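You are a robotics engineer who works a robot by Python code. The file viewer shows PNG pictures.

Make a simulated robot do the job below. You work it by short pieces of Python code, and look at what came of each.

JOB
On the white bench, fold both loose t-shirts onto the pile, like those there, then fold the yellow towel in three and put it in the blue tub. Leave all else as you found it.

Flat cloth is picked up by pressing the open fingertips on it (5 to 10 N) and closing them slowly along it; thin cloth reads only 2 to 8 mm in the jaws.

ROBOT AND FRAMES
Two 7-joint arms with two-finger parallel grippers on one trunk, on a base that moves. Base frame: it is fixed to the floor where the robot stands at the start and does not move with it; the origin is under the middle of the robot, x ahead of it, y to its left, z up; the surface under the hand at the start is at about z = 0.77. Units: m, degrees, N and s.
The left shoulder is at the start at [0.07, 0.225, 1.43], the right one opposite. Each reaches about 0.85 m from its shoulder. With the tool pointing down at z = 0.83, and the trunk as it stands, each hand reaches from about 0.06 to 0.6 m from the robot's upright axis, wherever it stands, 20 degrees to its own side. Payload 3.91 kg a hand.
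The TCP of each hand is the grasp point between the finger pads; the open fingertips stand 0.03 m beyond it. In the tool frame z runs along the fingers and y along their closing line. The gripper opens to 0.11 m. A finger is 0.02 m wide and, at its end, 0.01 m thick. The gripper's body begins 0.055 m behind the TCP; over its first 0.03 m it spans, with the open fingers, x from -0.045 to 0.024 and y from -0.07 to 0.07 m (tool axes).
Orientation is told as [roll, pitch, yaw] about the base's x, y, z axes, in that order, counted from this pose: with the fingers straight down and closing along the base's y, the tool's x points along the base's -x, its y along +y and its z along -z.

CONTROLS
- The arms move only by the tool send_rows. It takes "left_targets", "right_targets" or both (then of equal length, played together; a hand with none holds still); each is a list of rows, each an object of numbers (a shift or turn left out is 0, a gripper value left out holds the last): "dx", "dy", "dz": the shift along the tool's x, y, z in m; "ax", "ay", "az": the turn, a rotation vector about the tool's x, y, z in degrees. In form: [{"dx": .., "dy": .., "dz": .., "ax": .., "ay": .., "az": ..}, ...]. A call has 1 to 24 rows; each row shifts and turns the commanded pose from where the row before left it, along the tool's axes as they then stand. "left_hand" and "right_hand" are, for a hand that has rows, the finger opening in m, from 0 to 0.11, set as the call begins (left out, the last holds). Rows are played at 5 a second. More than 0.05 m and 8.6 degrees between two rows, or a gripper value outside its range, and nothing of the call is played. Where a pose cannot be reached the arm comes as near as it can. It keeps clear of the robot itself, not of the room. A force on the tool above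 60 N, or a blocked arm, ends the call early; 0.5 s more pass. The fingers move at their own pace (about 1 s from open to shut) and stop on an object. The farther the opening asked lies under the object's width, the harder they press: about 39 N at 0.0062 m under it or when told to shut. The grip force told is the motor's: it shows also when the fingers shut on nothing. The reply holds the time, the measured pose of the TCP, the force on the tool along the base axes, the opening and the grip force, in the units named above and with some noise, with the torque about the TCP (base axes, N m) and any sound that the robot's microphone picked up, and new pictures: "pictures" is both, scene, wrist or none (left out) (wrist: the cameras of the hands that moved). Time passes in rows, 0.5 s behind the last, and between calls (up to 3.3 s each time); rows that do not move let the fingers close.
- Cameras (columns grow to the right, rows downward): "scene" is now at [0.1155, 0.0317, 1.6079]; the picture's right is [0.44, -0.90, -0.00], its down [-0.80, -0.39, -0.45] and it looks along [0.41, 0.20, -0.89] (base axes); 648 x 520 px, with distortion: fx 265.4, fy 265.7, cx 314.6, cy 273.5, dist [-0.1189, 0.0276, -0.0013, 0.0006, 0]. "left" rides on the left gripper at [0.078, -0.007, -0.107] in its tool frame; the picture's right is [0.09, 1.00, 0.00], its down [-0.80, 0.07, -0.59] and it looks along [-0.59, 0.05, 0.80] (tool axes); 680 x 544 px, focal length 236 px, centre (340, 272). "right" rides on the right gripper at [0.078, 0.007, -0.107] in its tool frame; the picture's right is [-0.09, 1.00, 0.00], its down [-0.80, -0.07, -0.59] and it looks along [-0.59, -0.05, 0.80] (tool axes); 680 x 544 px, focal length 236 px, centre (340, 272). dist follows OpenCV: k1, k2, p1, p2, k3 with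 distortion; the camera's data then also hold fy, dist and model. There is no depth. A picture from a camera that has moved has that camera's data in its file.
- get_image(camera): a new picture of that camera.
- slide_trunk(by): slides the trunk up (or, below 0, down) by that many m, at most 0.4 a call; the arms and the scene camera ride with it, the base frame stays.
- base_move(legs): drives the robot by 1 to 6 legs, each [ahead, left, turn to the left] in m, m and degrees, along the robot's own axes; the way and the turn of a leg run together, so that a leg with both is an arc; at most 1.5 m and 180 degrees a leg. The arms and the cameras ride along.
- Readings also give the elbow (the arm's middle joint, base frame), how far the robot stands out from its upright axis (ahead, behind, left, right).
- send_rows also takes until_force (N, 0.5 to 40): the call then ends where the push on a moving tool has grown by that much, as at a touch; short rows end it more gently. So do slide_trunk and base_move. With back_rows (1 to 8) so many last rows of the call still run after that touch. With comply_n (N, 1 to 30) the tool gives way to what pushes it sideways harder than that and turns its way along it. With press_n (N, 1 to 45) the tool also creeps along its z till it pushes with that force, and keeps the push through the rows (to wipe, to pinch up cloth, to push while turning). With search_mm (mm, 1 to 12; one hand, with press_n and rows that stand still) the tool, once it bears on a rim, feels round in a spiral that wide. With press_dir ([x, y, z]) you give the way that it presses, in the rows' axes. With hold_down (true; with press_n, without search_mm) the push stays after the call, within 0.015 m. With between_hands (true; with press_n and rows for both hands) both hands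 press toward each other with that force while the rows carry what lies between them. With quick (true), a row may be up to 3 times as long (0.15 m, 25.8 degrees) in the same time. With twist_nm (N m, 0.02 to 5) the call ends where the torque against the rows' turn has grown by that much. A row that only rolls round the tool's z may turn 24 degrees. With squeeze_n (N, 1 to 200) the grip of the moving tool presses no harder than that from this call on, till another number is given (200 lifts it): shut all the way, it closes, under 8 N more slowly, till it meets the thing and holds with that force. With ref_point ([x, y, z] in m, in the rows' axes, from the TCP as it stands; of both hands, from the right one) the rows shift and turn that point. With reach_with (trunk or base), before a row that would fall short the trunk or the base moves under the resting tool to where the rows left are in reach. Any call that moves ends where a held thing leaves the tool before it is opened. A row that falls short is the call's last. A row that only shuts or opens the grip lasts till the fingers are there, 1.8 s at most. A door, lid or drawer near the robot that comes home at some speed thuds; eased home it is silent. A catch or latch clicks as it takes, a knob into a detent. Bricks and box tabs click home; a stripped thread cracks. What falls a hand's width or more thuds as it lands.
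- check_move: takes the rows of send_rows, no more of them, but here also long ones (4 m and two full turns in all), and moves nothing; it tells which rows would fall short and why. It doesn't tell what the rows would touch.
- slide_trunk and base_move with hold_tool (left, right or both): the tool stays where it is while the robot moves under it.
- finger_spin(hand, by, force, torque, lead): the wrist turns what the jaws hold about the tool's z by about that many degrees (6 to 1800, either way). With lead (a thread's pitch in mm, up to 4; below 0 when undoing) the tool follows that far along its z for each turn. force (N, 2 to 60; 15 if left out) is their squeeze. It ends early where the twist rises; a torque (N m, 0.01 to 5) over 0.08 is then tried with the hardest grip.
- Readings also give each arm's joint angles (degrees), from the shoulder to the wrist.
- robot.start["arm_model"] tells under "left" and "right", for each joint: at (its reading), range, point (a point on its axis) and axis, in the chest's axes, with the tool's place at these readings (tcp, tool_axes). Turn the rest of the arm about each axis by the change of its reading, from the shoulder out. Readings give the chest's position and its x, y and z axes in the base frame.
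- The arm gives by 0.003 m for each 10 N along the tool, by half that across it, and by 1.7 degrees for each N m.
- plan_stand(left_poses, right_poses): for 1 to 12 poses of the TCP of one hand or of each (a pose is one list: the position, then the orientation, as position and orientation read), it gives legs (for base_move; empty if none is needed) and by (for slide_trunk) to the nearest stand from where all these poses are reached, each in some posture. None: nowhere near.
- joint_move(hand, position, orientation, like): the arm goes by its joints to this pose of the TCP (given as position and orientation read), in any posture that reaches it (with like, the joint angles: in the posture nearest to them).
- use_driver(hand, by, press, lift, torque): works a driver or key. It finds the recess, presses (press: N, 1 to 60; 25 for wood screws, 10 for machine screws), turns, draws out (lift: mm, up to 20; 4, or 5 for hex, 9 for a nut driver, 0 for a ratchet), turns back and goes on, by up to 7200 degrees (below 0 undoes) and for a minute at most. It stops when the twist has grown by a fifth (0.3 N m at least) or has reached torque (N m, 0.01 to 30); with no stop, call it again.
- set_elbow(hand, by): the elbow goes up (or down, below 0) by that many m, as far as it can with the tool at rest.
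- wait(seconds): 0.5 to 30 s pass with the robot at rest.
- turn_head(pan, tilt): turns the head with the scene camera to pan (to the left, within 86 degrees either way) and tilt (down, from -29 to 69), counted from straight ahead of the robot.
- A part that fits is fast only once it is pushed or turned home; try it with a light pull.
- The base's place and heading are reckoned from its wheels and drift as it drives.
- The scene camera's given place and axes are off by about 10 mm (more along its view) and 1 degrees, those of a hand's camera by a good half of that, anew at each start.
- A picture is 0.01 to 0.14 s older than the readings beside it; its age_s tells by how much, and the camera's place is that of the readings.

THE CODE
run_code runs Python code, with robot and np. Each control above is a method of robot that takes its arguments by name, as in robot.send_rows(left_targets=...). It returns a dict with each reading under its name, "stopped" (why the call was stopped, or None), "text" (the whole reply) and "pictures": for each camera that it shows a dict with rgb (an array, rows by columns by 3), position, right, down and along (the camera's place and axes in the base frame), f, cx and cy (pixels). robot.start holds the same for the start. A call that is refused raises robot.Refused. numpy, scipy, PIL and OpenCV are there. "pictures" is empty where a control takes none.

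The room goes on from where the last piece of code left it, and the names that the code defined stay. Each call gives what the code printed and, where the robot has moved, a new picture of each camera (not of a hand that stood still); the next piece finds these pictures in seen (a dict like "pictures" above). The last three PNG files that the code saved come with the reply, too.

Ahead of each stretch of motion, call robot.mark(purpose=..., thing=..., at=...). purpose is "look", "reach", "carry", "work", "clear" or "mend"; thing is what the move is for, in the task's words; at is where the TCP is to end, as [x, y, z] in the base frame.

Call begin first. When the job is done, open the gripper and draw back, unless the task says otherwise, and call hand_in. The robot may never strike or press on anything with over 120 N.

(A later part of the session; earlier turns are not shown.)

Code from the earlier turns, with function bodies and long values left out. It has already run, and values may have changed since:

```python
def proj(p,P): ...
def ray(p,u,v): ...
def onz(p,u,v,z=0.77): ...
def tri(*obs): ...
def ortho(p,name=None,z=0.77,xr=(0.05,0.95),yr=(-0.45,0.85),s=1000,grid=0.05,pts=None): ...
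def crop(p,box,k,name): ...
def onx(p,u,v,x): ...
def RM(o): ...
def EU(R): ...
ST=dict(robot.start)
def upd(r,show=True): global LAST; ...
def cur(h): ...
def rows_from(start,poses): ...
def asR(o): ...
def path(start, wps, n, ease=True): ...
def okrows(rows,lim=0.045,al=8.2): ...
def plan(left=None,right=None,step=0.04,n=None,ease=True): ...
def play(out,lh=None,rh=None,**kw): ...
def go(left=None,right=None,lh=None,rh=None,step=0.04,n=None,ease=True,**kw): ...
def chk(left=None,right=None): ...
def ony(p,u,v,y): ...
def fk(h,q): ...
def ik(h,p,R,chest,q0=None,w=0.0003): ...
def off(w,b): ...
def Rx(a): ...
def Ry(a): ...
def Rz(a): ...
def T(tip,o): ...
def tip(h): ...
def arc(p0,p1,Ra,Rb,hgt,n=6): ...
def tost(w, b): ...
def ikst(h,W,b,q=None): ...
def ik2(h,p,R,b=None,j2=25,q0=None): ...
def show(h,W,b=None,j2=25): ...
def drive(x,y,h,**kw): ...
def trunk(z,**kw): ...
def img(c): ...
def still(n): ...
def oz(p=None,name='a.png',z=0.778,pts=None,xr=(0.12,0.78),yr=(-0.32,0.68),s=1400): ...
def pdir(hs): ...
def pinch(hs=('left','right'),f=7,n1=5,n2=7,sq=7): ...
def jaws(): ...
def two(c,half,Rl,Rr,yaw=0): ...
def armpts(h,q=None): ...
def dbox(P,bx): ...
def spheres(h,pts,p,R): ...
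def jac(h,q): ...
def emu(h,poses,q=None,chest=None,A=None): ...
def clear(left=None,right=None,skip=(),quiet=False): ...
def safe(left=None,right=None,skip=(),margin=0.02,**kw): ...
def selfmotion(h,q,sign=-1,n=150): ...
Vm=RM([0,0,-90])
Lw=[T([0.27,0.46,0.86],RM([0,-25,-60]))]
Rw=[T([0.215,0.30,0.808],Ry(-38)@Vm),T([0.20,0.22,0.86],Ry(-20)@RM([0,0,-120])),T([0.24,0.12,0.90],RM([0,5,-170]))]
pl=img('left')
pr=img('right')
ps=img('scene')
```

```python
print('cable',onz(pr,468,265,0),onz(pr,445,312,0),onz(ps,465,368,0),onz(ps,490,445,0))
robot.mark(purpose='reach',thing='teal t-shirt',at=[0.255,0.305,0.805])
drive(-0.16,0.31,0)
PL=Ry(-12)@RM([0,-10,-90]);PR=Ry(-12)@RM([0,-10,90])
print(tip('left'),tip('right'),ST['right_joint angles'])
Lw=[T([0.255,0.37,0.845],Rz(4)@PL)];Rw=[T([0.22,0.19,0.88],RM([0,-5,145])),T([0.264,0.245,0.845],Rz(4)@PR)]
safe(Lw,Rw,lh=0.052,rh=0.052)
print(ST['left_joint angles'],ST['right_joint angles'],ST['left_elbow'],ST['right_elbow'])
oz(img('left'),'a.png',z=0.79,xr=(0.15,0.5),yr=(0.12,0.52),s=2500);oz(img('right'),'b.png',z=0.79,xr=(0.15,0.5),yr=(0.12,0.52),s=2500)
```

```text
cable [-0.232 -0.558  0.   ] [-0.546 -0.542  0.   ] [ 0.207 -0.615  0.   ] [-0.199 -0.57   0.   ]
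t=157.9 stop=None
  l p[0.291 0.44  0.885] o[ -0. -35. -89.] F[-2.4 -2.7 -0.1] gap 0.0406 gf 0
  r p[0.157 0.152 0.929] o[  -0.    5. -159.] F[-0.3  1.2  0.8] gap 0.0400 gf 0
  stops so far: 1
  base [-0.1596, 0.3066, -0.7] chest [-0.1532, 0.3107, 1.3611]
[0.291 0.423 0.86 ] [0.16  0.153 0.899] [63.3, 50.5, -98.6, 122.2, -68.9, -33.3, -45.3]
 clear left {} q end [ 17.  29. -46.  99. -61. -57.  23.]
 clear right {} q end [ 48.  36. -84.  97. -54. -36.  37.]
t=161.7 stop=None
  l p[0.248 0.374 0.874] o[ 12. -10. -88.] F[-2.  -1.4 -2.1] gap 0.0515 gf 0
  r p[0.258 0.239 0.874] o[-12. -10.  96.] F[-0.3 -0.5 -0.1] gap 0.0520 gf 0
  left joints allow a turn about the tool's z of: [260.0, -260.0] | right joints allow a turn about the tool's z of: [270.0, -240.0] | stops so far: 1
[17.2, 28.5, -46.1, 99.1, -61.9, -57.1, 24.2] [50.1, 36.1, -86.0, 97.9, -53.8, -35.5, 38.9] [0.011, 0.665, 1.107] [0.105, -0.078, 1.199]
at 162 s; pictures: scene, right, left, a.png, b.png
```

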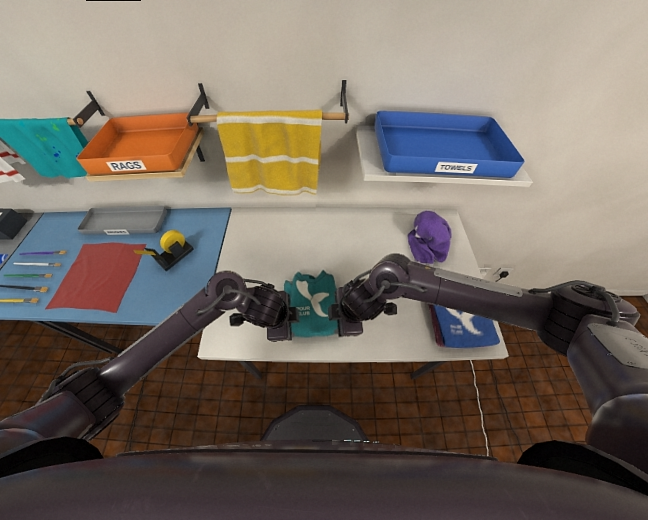

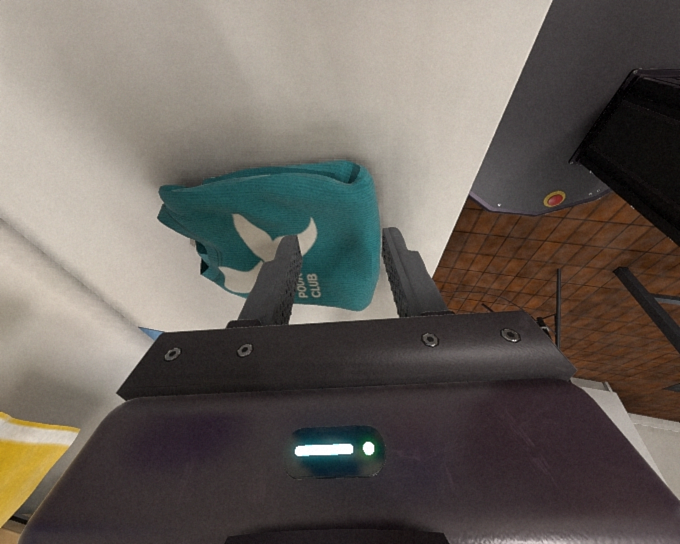

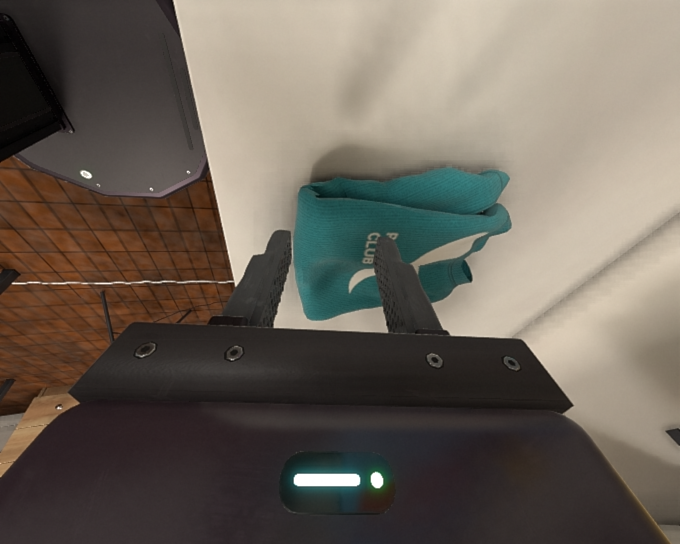

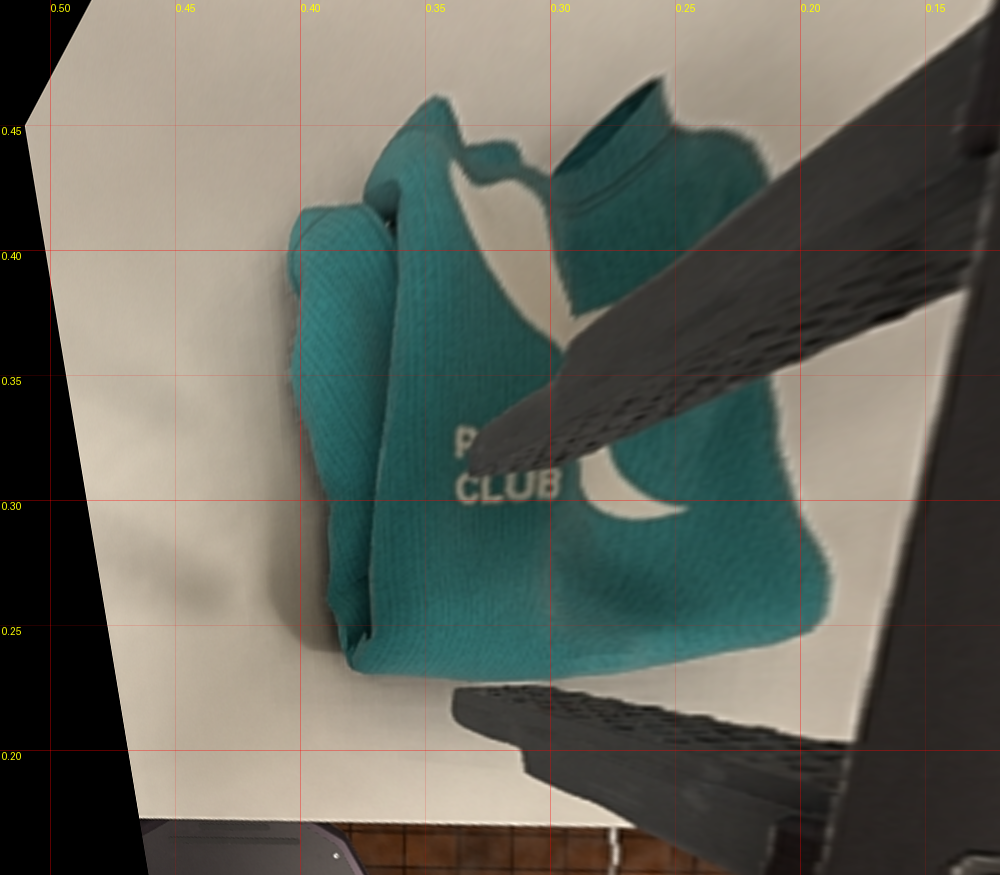

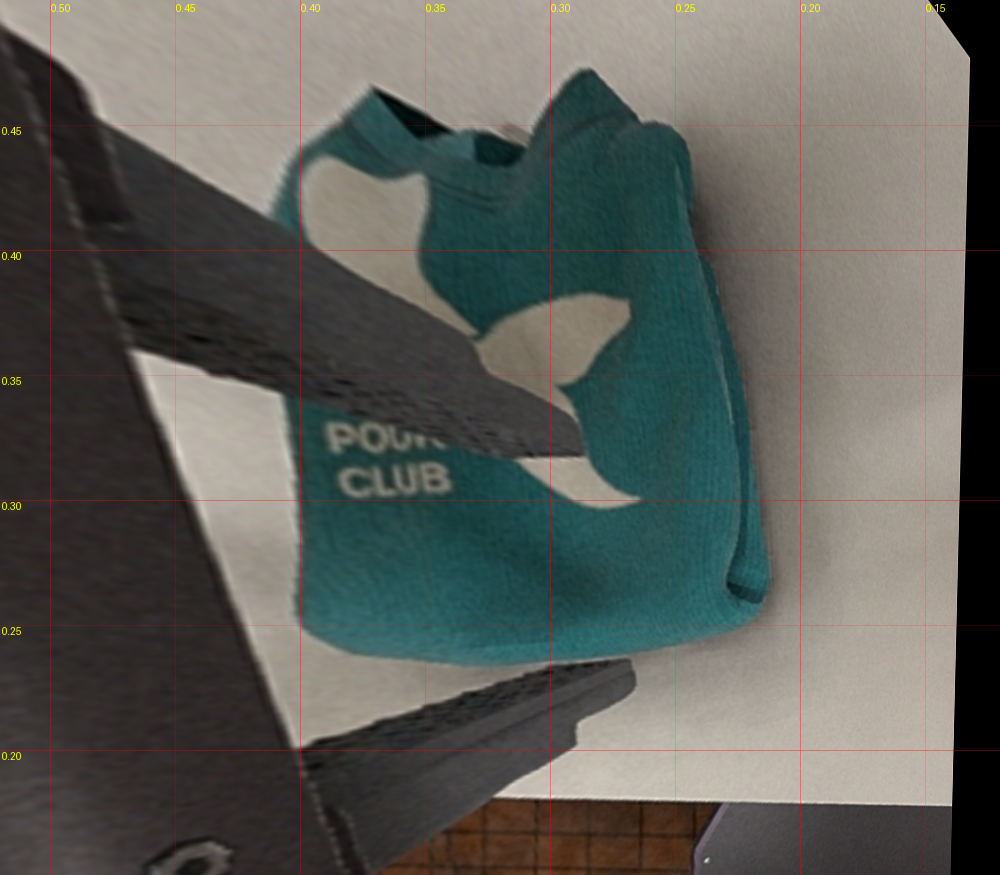

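```python
go([T([0.248,0.358,0.782],Rz(4)@PL)],[T([0.263,0.239,0.782],Rz(8)@PR)],n=4)
pinch(n1=5,n2=8);jaws()
```

```text
t=162.9 stop=None
  l p[0.242 0.363 0.811] o[ 12. -10. -88.] F[-1.3 -1.  -0.5] gap 0.0516 gf 0
  r p[0.259 0.234 0.811] o[-12. -10. 100.] F[0.4 0.9 2. ] gap 0.0520 gf 1
  left joints allow a turn about the tool's z of: [250.0, -180.0] | right joints allow a turn about the tool's z of: [260.0, -230.0] | stops so far: 1
t=164.0 stop=None
  l p[0.242 0.363 0.808] o[ 12. -10. -88.] F[-2.6 -1.7  5.3] gap 0.0516 gf 1
  r p[0.259 0.233 0.808] o[-12. -10. 100.] F[-0.7  0.4  6.3] gap 0.0521 gf 0
  left joints allow a turn about the tool's z of: [250.0, -180.0] | right joints allow a turn about the tool's z of: [260.0, -230.0] | stops so far: 1
  tips [array([0.249, 0.358, 0.779]), array([0.264, 0.239, 0.779])]
t=169.2 stop=None
  l p[0.244 0.363 0.806] o[ 13. -10. -88.] F[ 0.7 -1.9  7.2] gap 0.0133 gf 5
  r p[0.261 0.234 0.805] o[-13. -10. 100.] F[ 0.5 -1.   9. ] gap 0.0117 gf 6
  left joints allow a turn about the tool's z of: [250.0, -180.0] | right joints allow a turn about the tool's z of: [260.0, -230.0] | stops so far: 1
  tips [array([0.251, 0.358, 0.777]), array([0.267, 0.24 , 0.777])]
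at 169 s; pictures: scene, right, left, j.png
```

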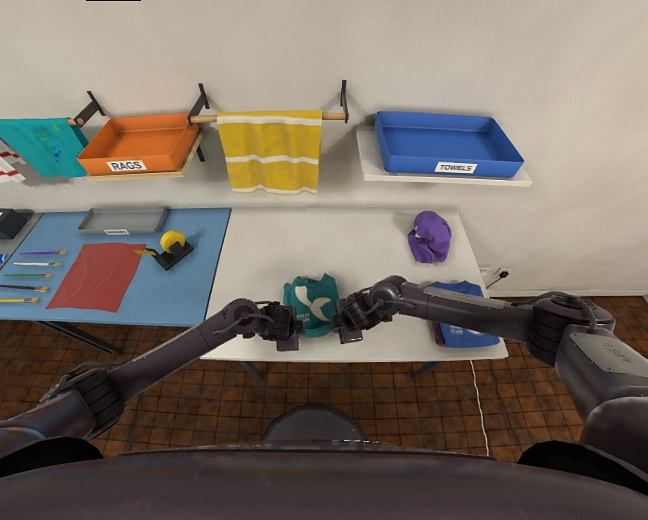

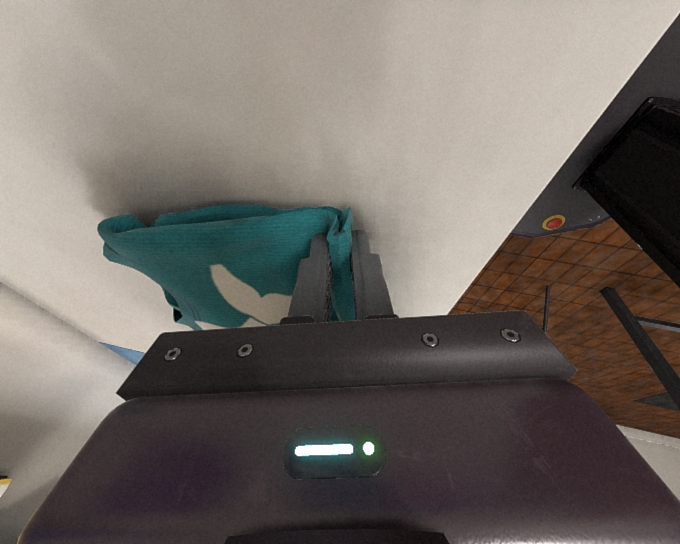

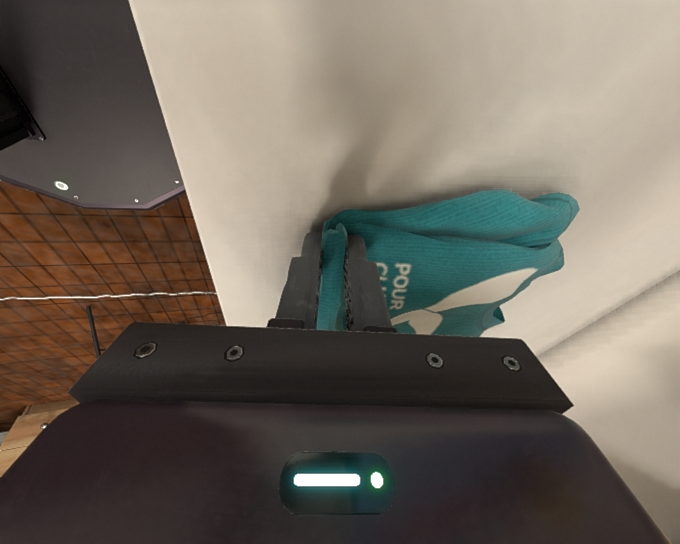

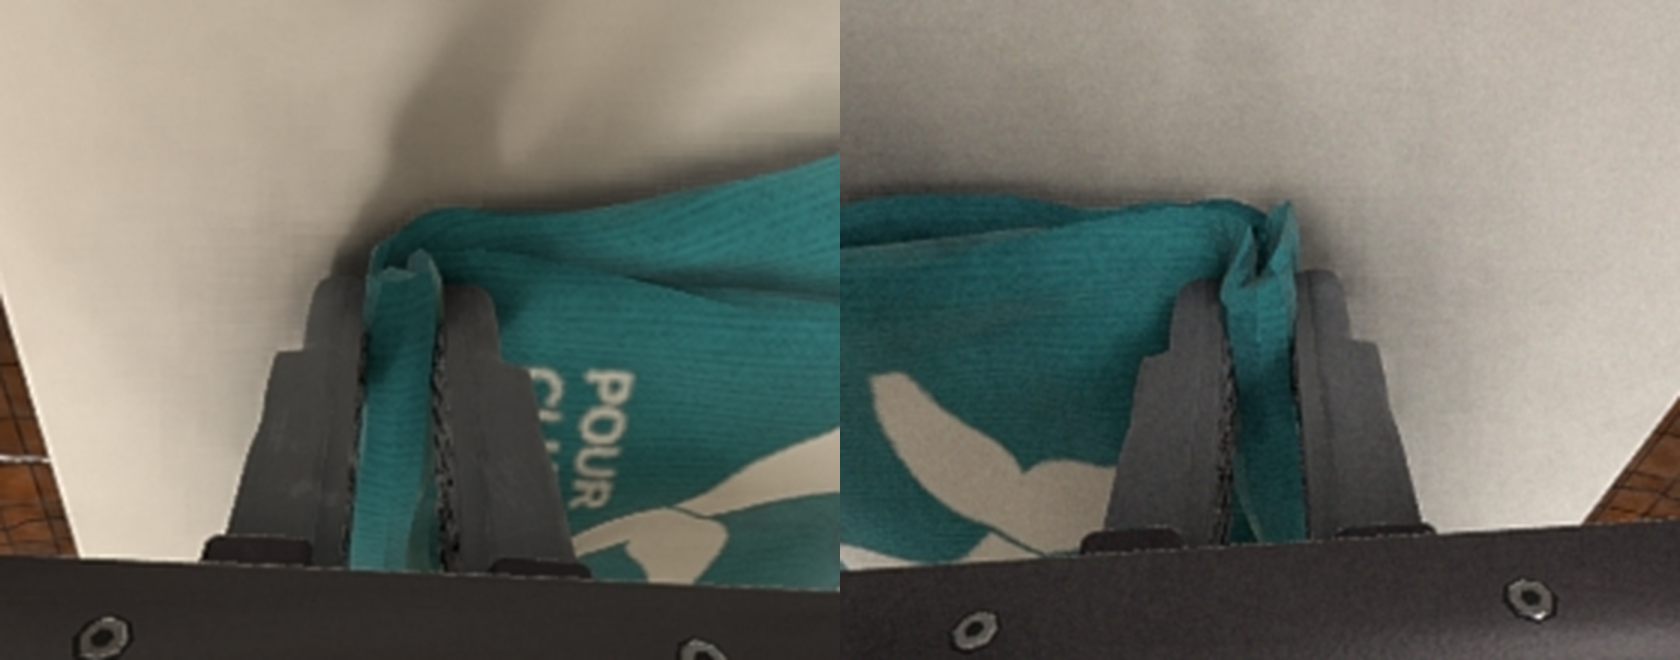

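```python
robot.mark(purpose='carry',thing='teal t-shirt',at=[0.21,-0.135,0.86])
upd(robot.send_rows(left_targets=still(2),right_targets=still(2),left_hand=0.0,right_hand=0.0,squeeze_n=30))
BL=RM([0,-8,-90]);BR=RM([0,-8,90])
W=[two([0.27,0.30,0.84],0.061,Ry(-28)@BL,Ry(-28)@BR,4),two([0.31,0.30,0.93],0.063,Ry(-32)@BL,Ry(-32)@BR,1),two([0.35,0.30,1.03],0.064,Ry(-30)@BL,Ry(-30)@BR)]
safe([w[0] for w in W],[w[1] for w in W],step=0.03)
print(ST['left_joint angles'],ST['right_joint angles'],ST['left_elbow'],ST['right_elbow'])
crop(img('scene'),(255,215,375,335),8,'a.png')
```

```text
t=170.5 stop=None
  l p[0.244 0.363 0.807] o[ 13. -10. -88.] F[-0.1 -2.2  6. ] gap 0.0075 gf 31
  r p[0.261 0.234 0.806] o[-13. -10. 100.] F[0.1 0.5 7.8] gap 0.0075 gf 30
  left joints allow a turn about the tool's z of: [250.0, -180.0] | right joints allow a turn about the tool's z of: [260.0, -230.0] | stops so far: 1
 clear left {} q end [ 10. -10.  -5. 110. -84. -93.  -4.]
 clear right {} q end [ 59.  37. -69. 112. -76. -45.  55.]
t=174.3 stop=None
  l p[0.334 0.368 1.053] o[ 30.  -7. -94.] F[ 0.2 -2.8  1.3] gap 0.0072 gf 31
  r p[0.335 0.231 1.052] o[-30.  -7.  94.] F[-1.5  0.7 -0.9] gap 0.0072 gf 28
  left joints allow a turn about the tool's z of: [0.0, -290.0] | right joints allow a turn about the tool's z of: [120.0, -260.0] | stops so far: 1
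[8.9, -9.4, -5.6, 111.2, -79.7, -93.2, -8.0] [61.0, 37.8, -71.0, 112.1, -75.5, -44.4, 56.0] [-0.02, 0.483, 1.072] [0.129, -0.086, 1.246]
at 175 s; pictures: scene, right, left, a.png
```

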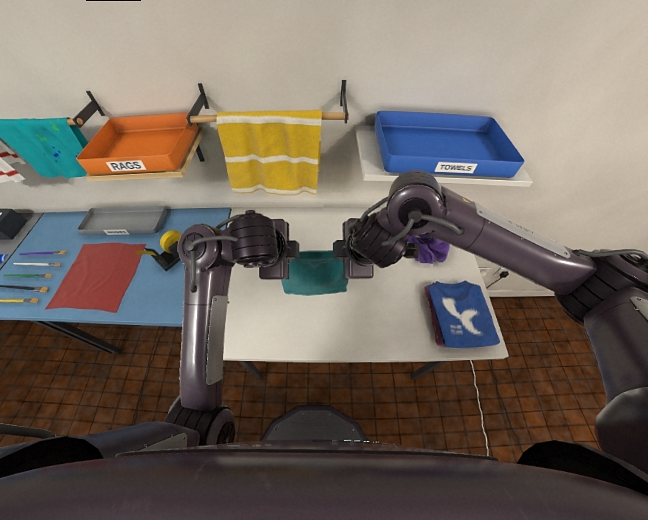

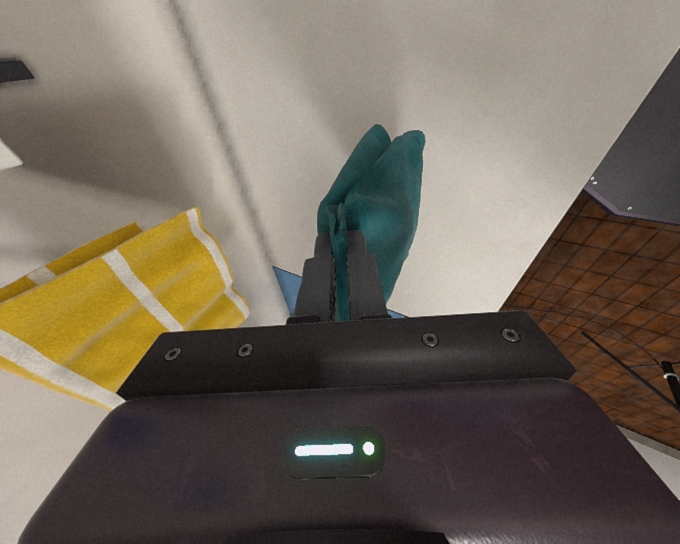

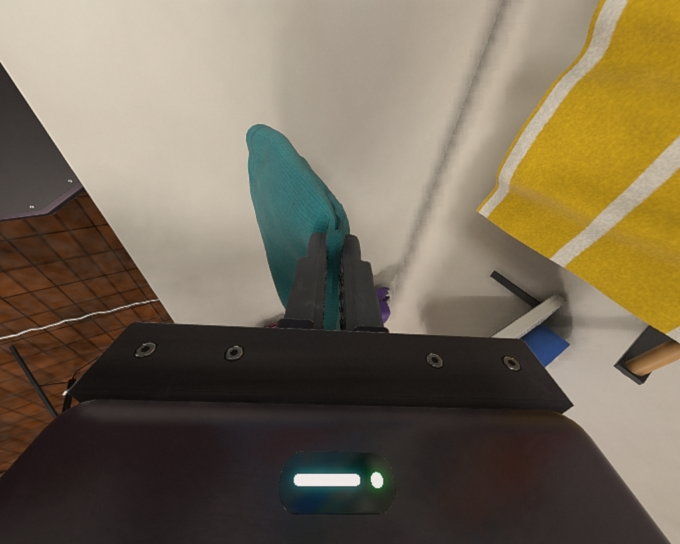

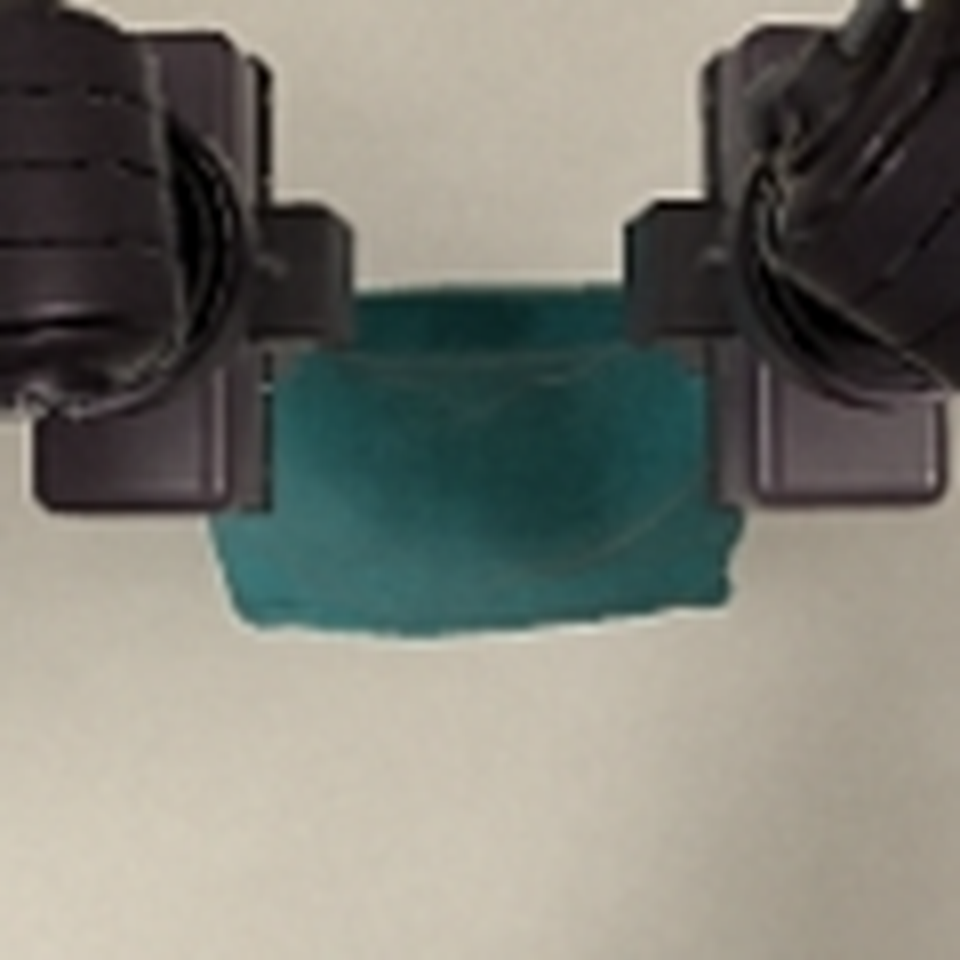

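```python
trunk(1.39)
drive(-0.19,-0.125,0)
ps=img('scene');oz(ps,'a.png',z=0.822,xr=(0.12,0.55),yr=(-0.35,0.1),s=2200)
oz(img('left'),'b.png',z=0.822,xr=(0.12,0.55),yr=(-0.35,0.1),s=2200);oz(img('right'),'c.png',z=0.822,xr=(0.12,0.55),yr=(-0.35,0.1),s=2200)
print(tip('left'),tip('right'))
```

```text
t=176.4 stop=None
  l p[0.335 0.368 1.081] o[ 30.  -7. -94.] F[-0.4 -1.3  0.5] gap 0.0072 gf 30
  r p[0.336 0.231 1.08 ] o[-30.  -7.  94.] F[-1.   1.5 -0.1] gap 0.0072 gf 28
  stops so far: 1
  chest [-0.1513, 0.3101, 1.3897]
t=180.1 stop=None
  l p[ 0.304 -0.05   1.081] o[ 30.  -7. -94.] F[-1.5 -1.4 -1. ] gap 0.0072 gf 30
  r p[ 0.306 -0.187  1.08 ] o[-30.  -7.  95.] F[ 0.3  1.4 -0.6] gap 0.0072 gf 28
  stops so far: 1
  base [-0.185, -0.1113, -0.2] chest [-0.1822, -0.1141, 1.39]
[ 0.318 -0.054  1.055] [ 0.321 -0.183  1.054]
at 182 s; pictures: scene, right, left, a.png, b.png, c.png
```

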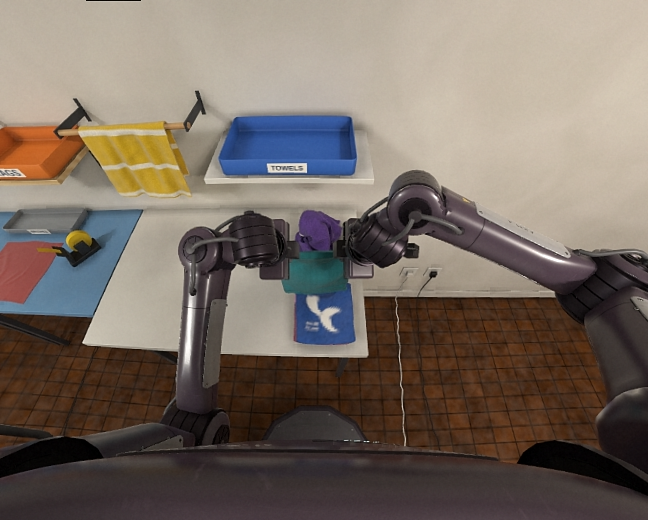

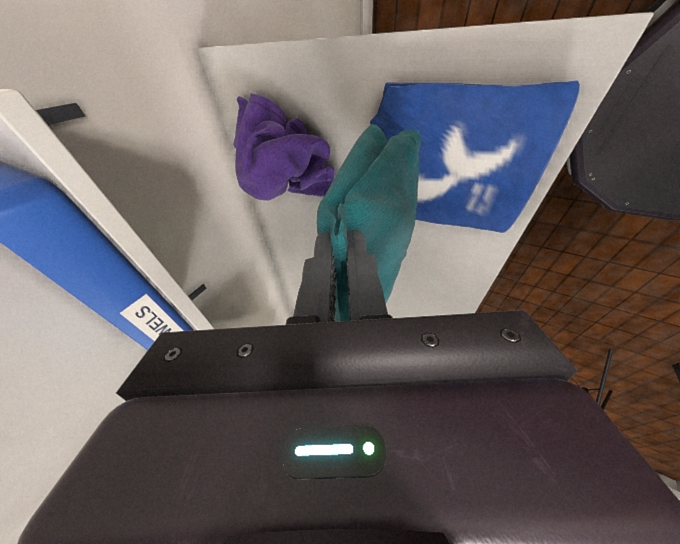

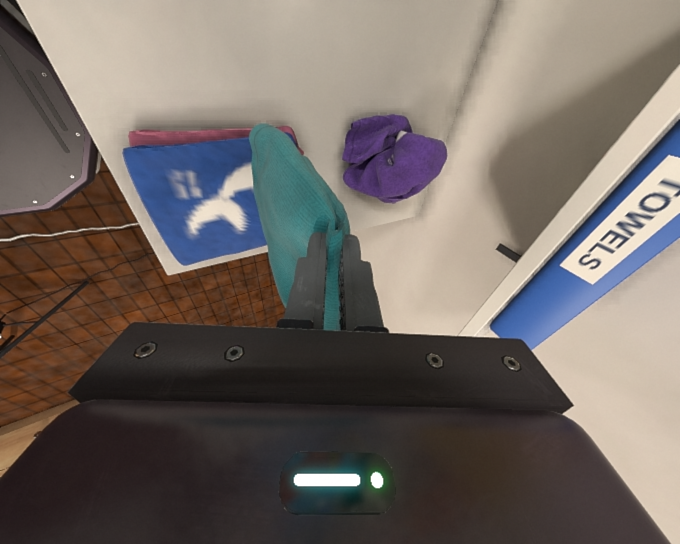

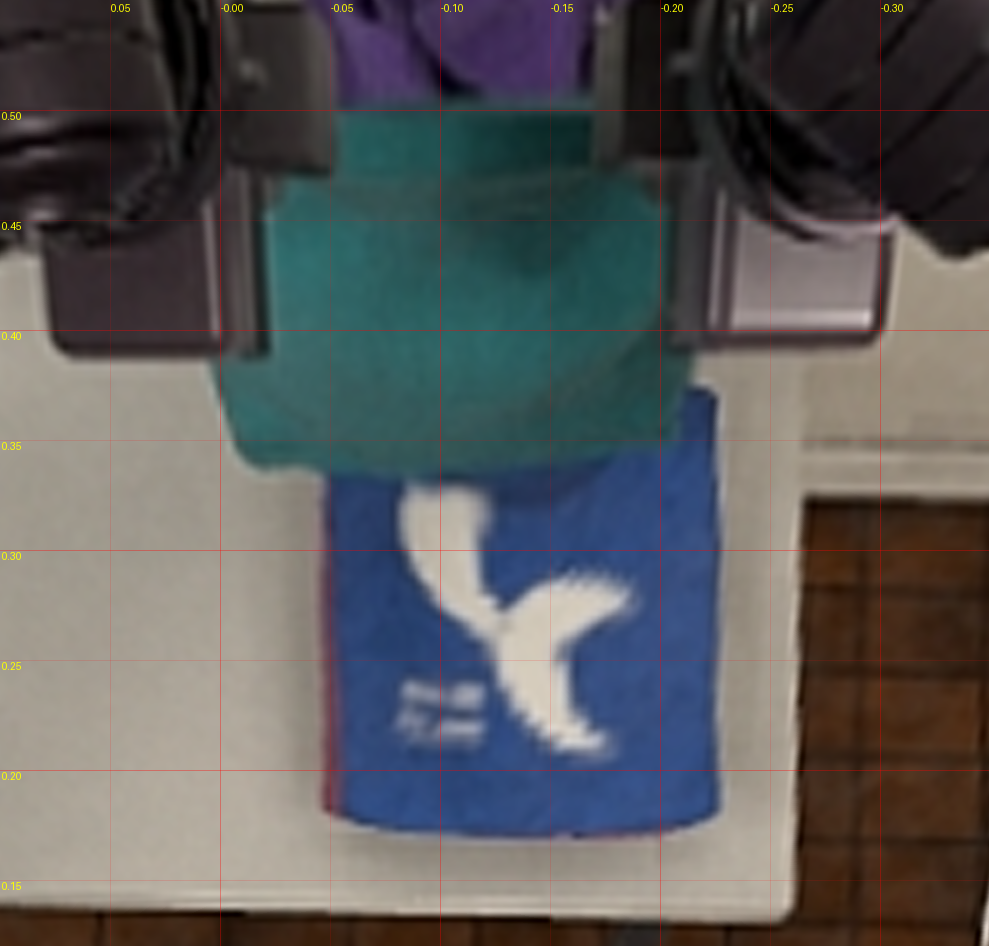

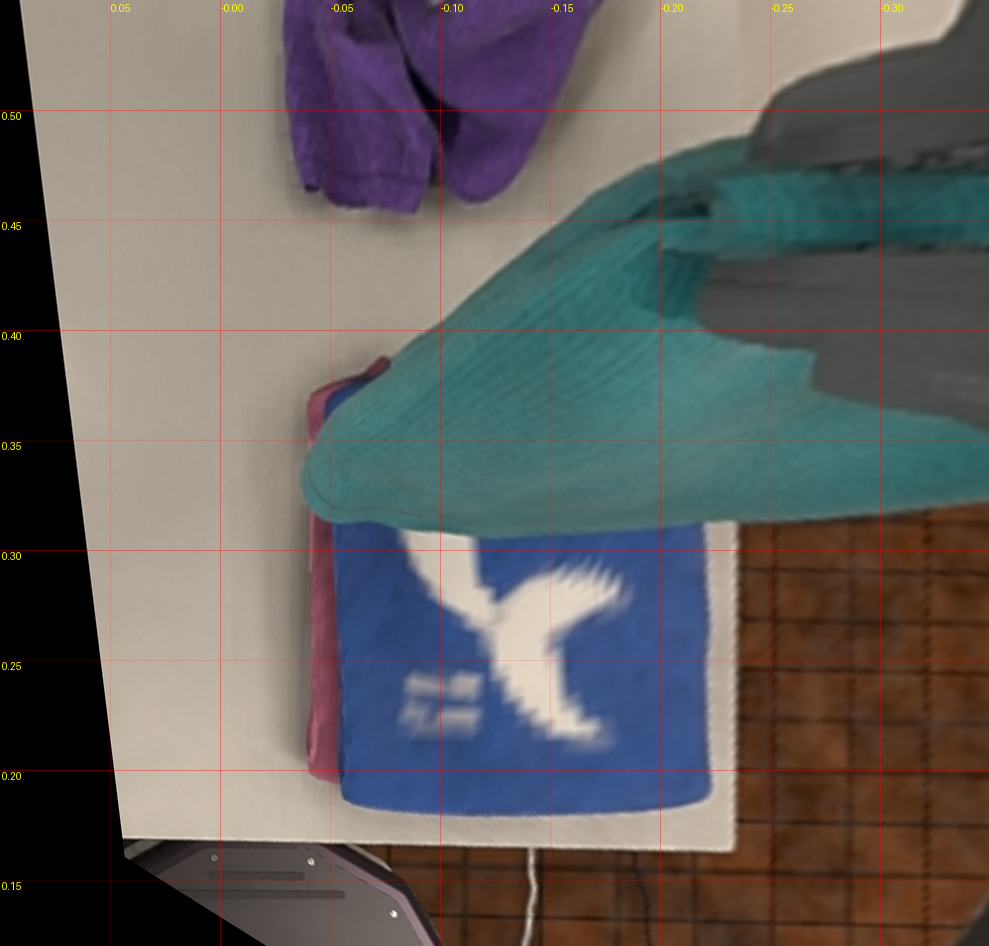

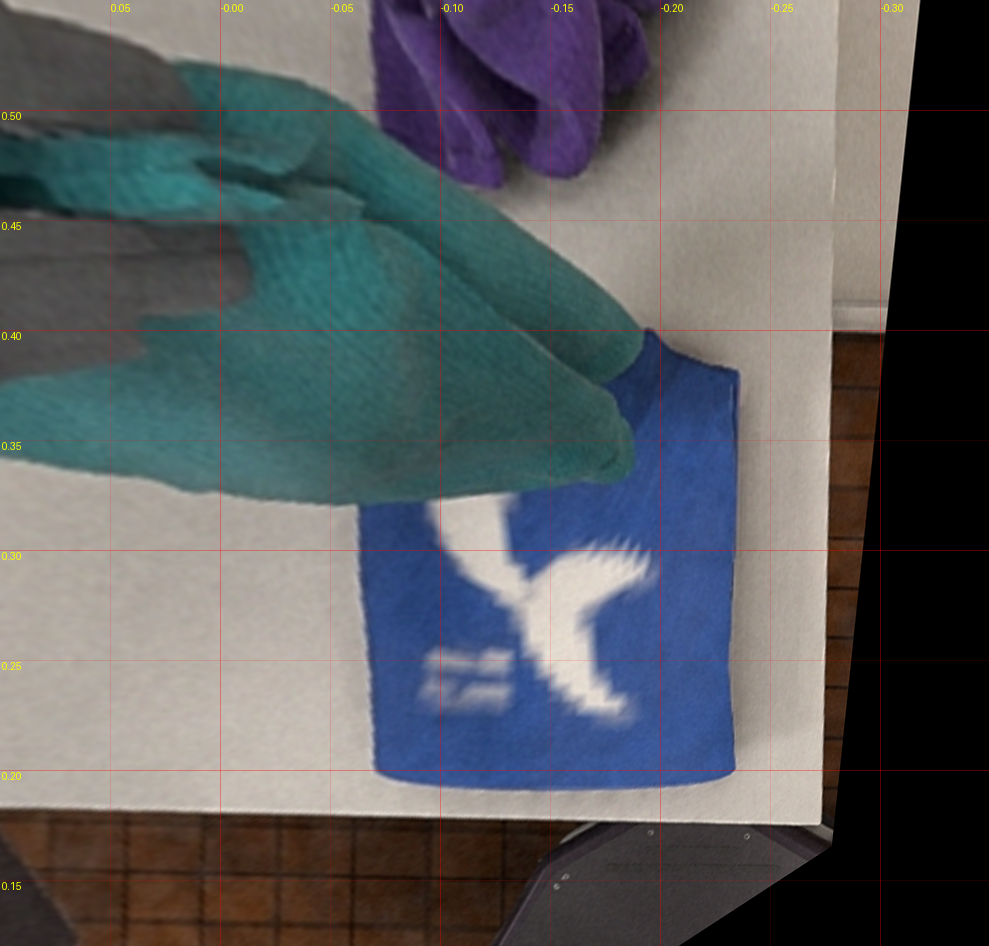

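```python
pl=img('left');pr=img('right')
print(tri((pl,251,129),(ps,286,292)),tri((pr,423,133),(ps,346.5,290)))
print('print tip',tri((pl,189,236),(pr,524,137),(ps,340,332)))
yc=-0.143
W=[two([0.375,yc,1.04],0.064,Ry(-35)@BL,Ry(-35)@BR),two([0.392,yc,1.015],0.064,Ry(-38)@BL,Ry(-38)@BR),two([0.37,yc,0.975],0.064,Ry(-42)@BL,Ry(-42)@BR),two([0.30,yc,0.915],0.064,Ry(-50)@BL,Ry(-50)@BR),two([0.245,yc,0.872],0.063,Ry(-58)@BL,Ry(-58)@BR),two([0.213,yc,0.85],0.063,Ry(-62)@BL,Ry(-62)@BR)]
Lw,Rw=[w[0] for w in W],[w[1] for w in W]
chk(Lw,Rw);clear(Lw,Rw)
```

```text
(array([ 0.306, -0.026,  0.886]), [0.0003, 0.0003]) (array([ 0.314, -0.203,  0.884]), [0.0008, 0.0008])
print tip (array([ 0.214, -0.184,  0.804]), [0.0048, 0.0066, 0.0022])
every row is in reach
 clear left {} q end [  31.   21. -122.   83.   74.  -46.  -36.]
 clear right {} q end [  40.   26. -136.   87.   77.  -49.  -27.]
at 182 s; pictures: scene
```

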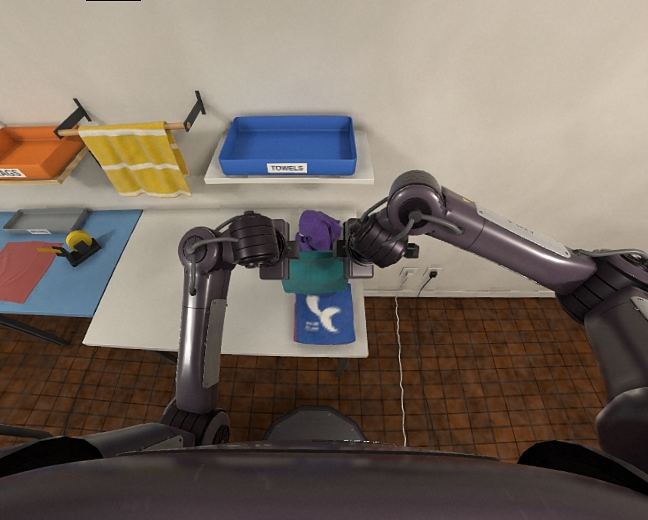

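```python
yc=-0.144
W=[two([0.375,yc,1.035],0.064,Ry(-34)@BL,Ry(-34)@BR),two([0.397,yc,0.995],0.064,Ry(-38)@BL,Ry(-38)@BR),two([0.372,yc,0.958],0.064,Ry(-42)@BL,Ry(-42)@BR),two([0.31,yc,0.912],0.064,Ry(-50)@BL,Ry(-50)@BR),two([0.255,yc,0.875],0.063,Ry(-56)@BL,Ry(-56)@BR)]
safe([w[0] for w in W],[w[1] for w in W],step=0.025)
oz(None,'a.png',z=0.84,xr=(0.12,0.55),yr=(-0.35,0.1),s=2200)
```

```text
clear left {} q end [  35.   28. -112.   93.   57.  -50.  -32.]
 clear right {} q end [  48.   34. -128.   97.   57.  -52.  -19.]
t=186.0 stop=None
  l p[ 0.23  -0.075  0.892] o[ 56.  -4. -97.] F[-2.6 -1.2  2.3] gap 0.0072 gf 30
  r p[ 0.23  -0.209  0.893] o[-56.  -4.  96.] F[1.4 1.1 0.1] gap 0.0072 gf 28
  left joints allow a turn about the tool's z of: [180.0, -270.0] | right joints allow a turn about the tool's z of: [270.0, -170.0] | stops so far: 1
at 186 s; pictures: scene, right, left, a.png
```

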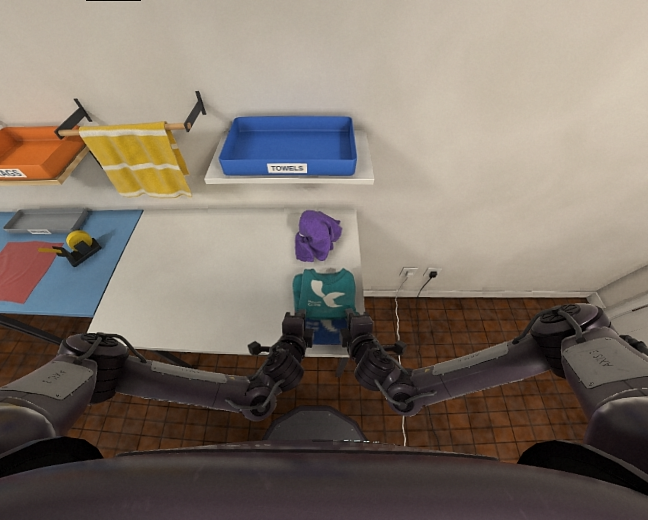

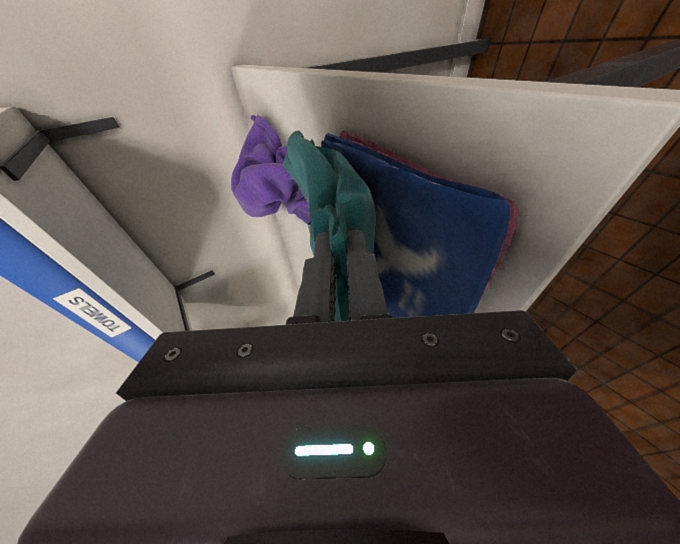

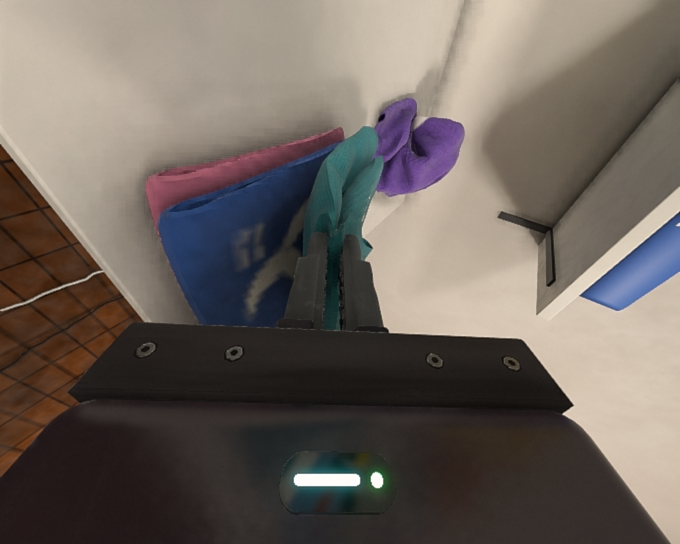

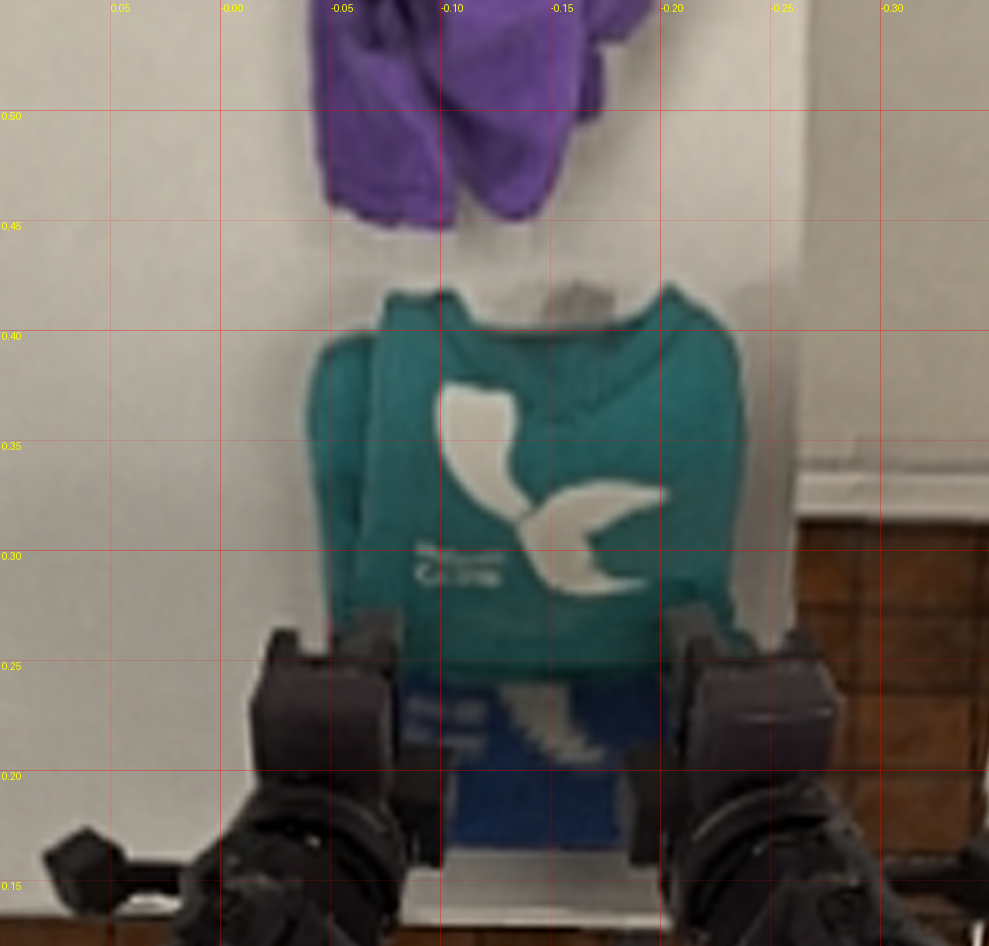

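```python
W=[two([0.228,-0.142,0.856],0.063,Ry(-60)@BL,Ry(-60)@BR),two([0.212,-0.141,0.847],0.063,Ry(-64)@BL,Ry(-64)@BR)]
safe([w[0] for w in W],[w[1] for w in W],step=0.015)
oz(None,'a.png',z=0.84,xr=(0.12,0.55),yr=(-0.35,0.1),s=2200);jaws()
```

```text
clear left {} q end [  26.   21. -117.   80.   74.  -41.  -38.]
 clear right {} q end [  36.   26. -132.   84.   78.  -45.  -29.]
t=187.6 stop=None
  l p[ 0.185 -0.074  0.86 ] o[ 64.  -4. -97.] F[ 1.2 -1.4  2.6] gap 0.0070 gf 30
  r p[ 0.186 -0.208  0.86 ] o[-65.  -3.  97.] F[-0.7 -0.2  0.9] gap 0.0072 gf 27
  left joints allow a turn about the tool's z of: [150.0, -270.0] | right joints allow a turn about the tool's z of: [270.0, -150.0] | stops so far: 1
at 188 s; pictures: scene, right, left, a.png, j.png
```

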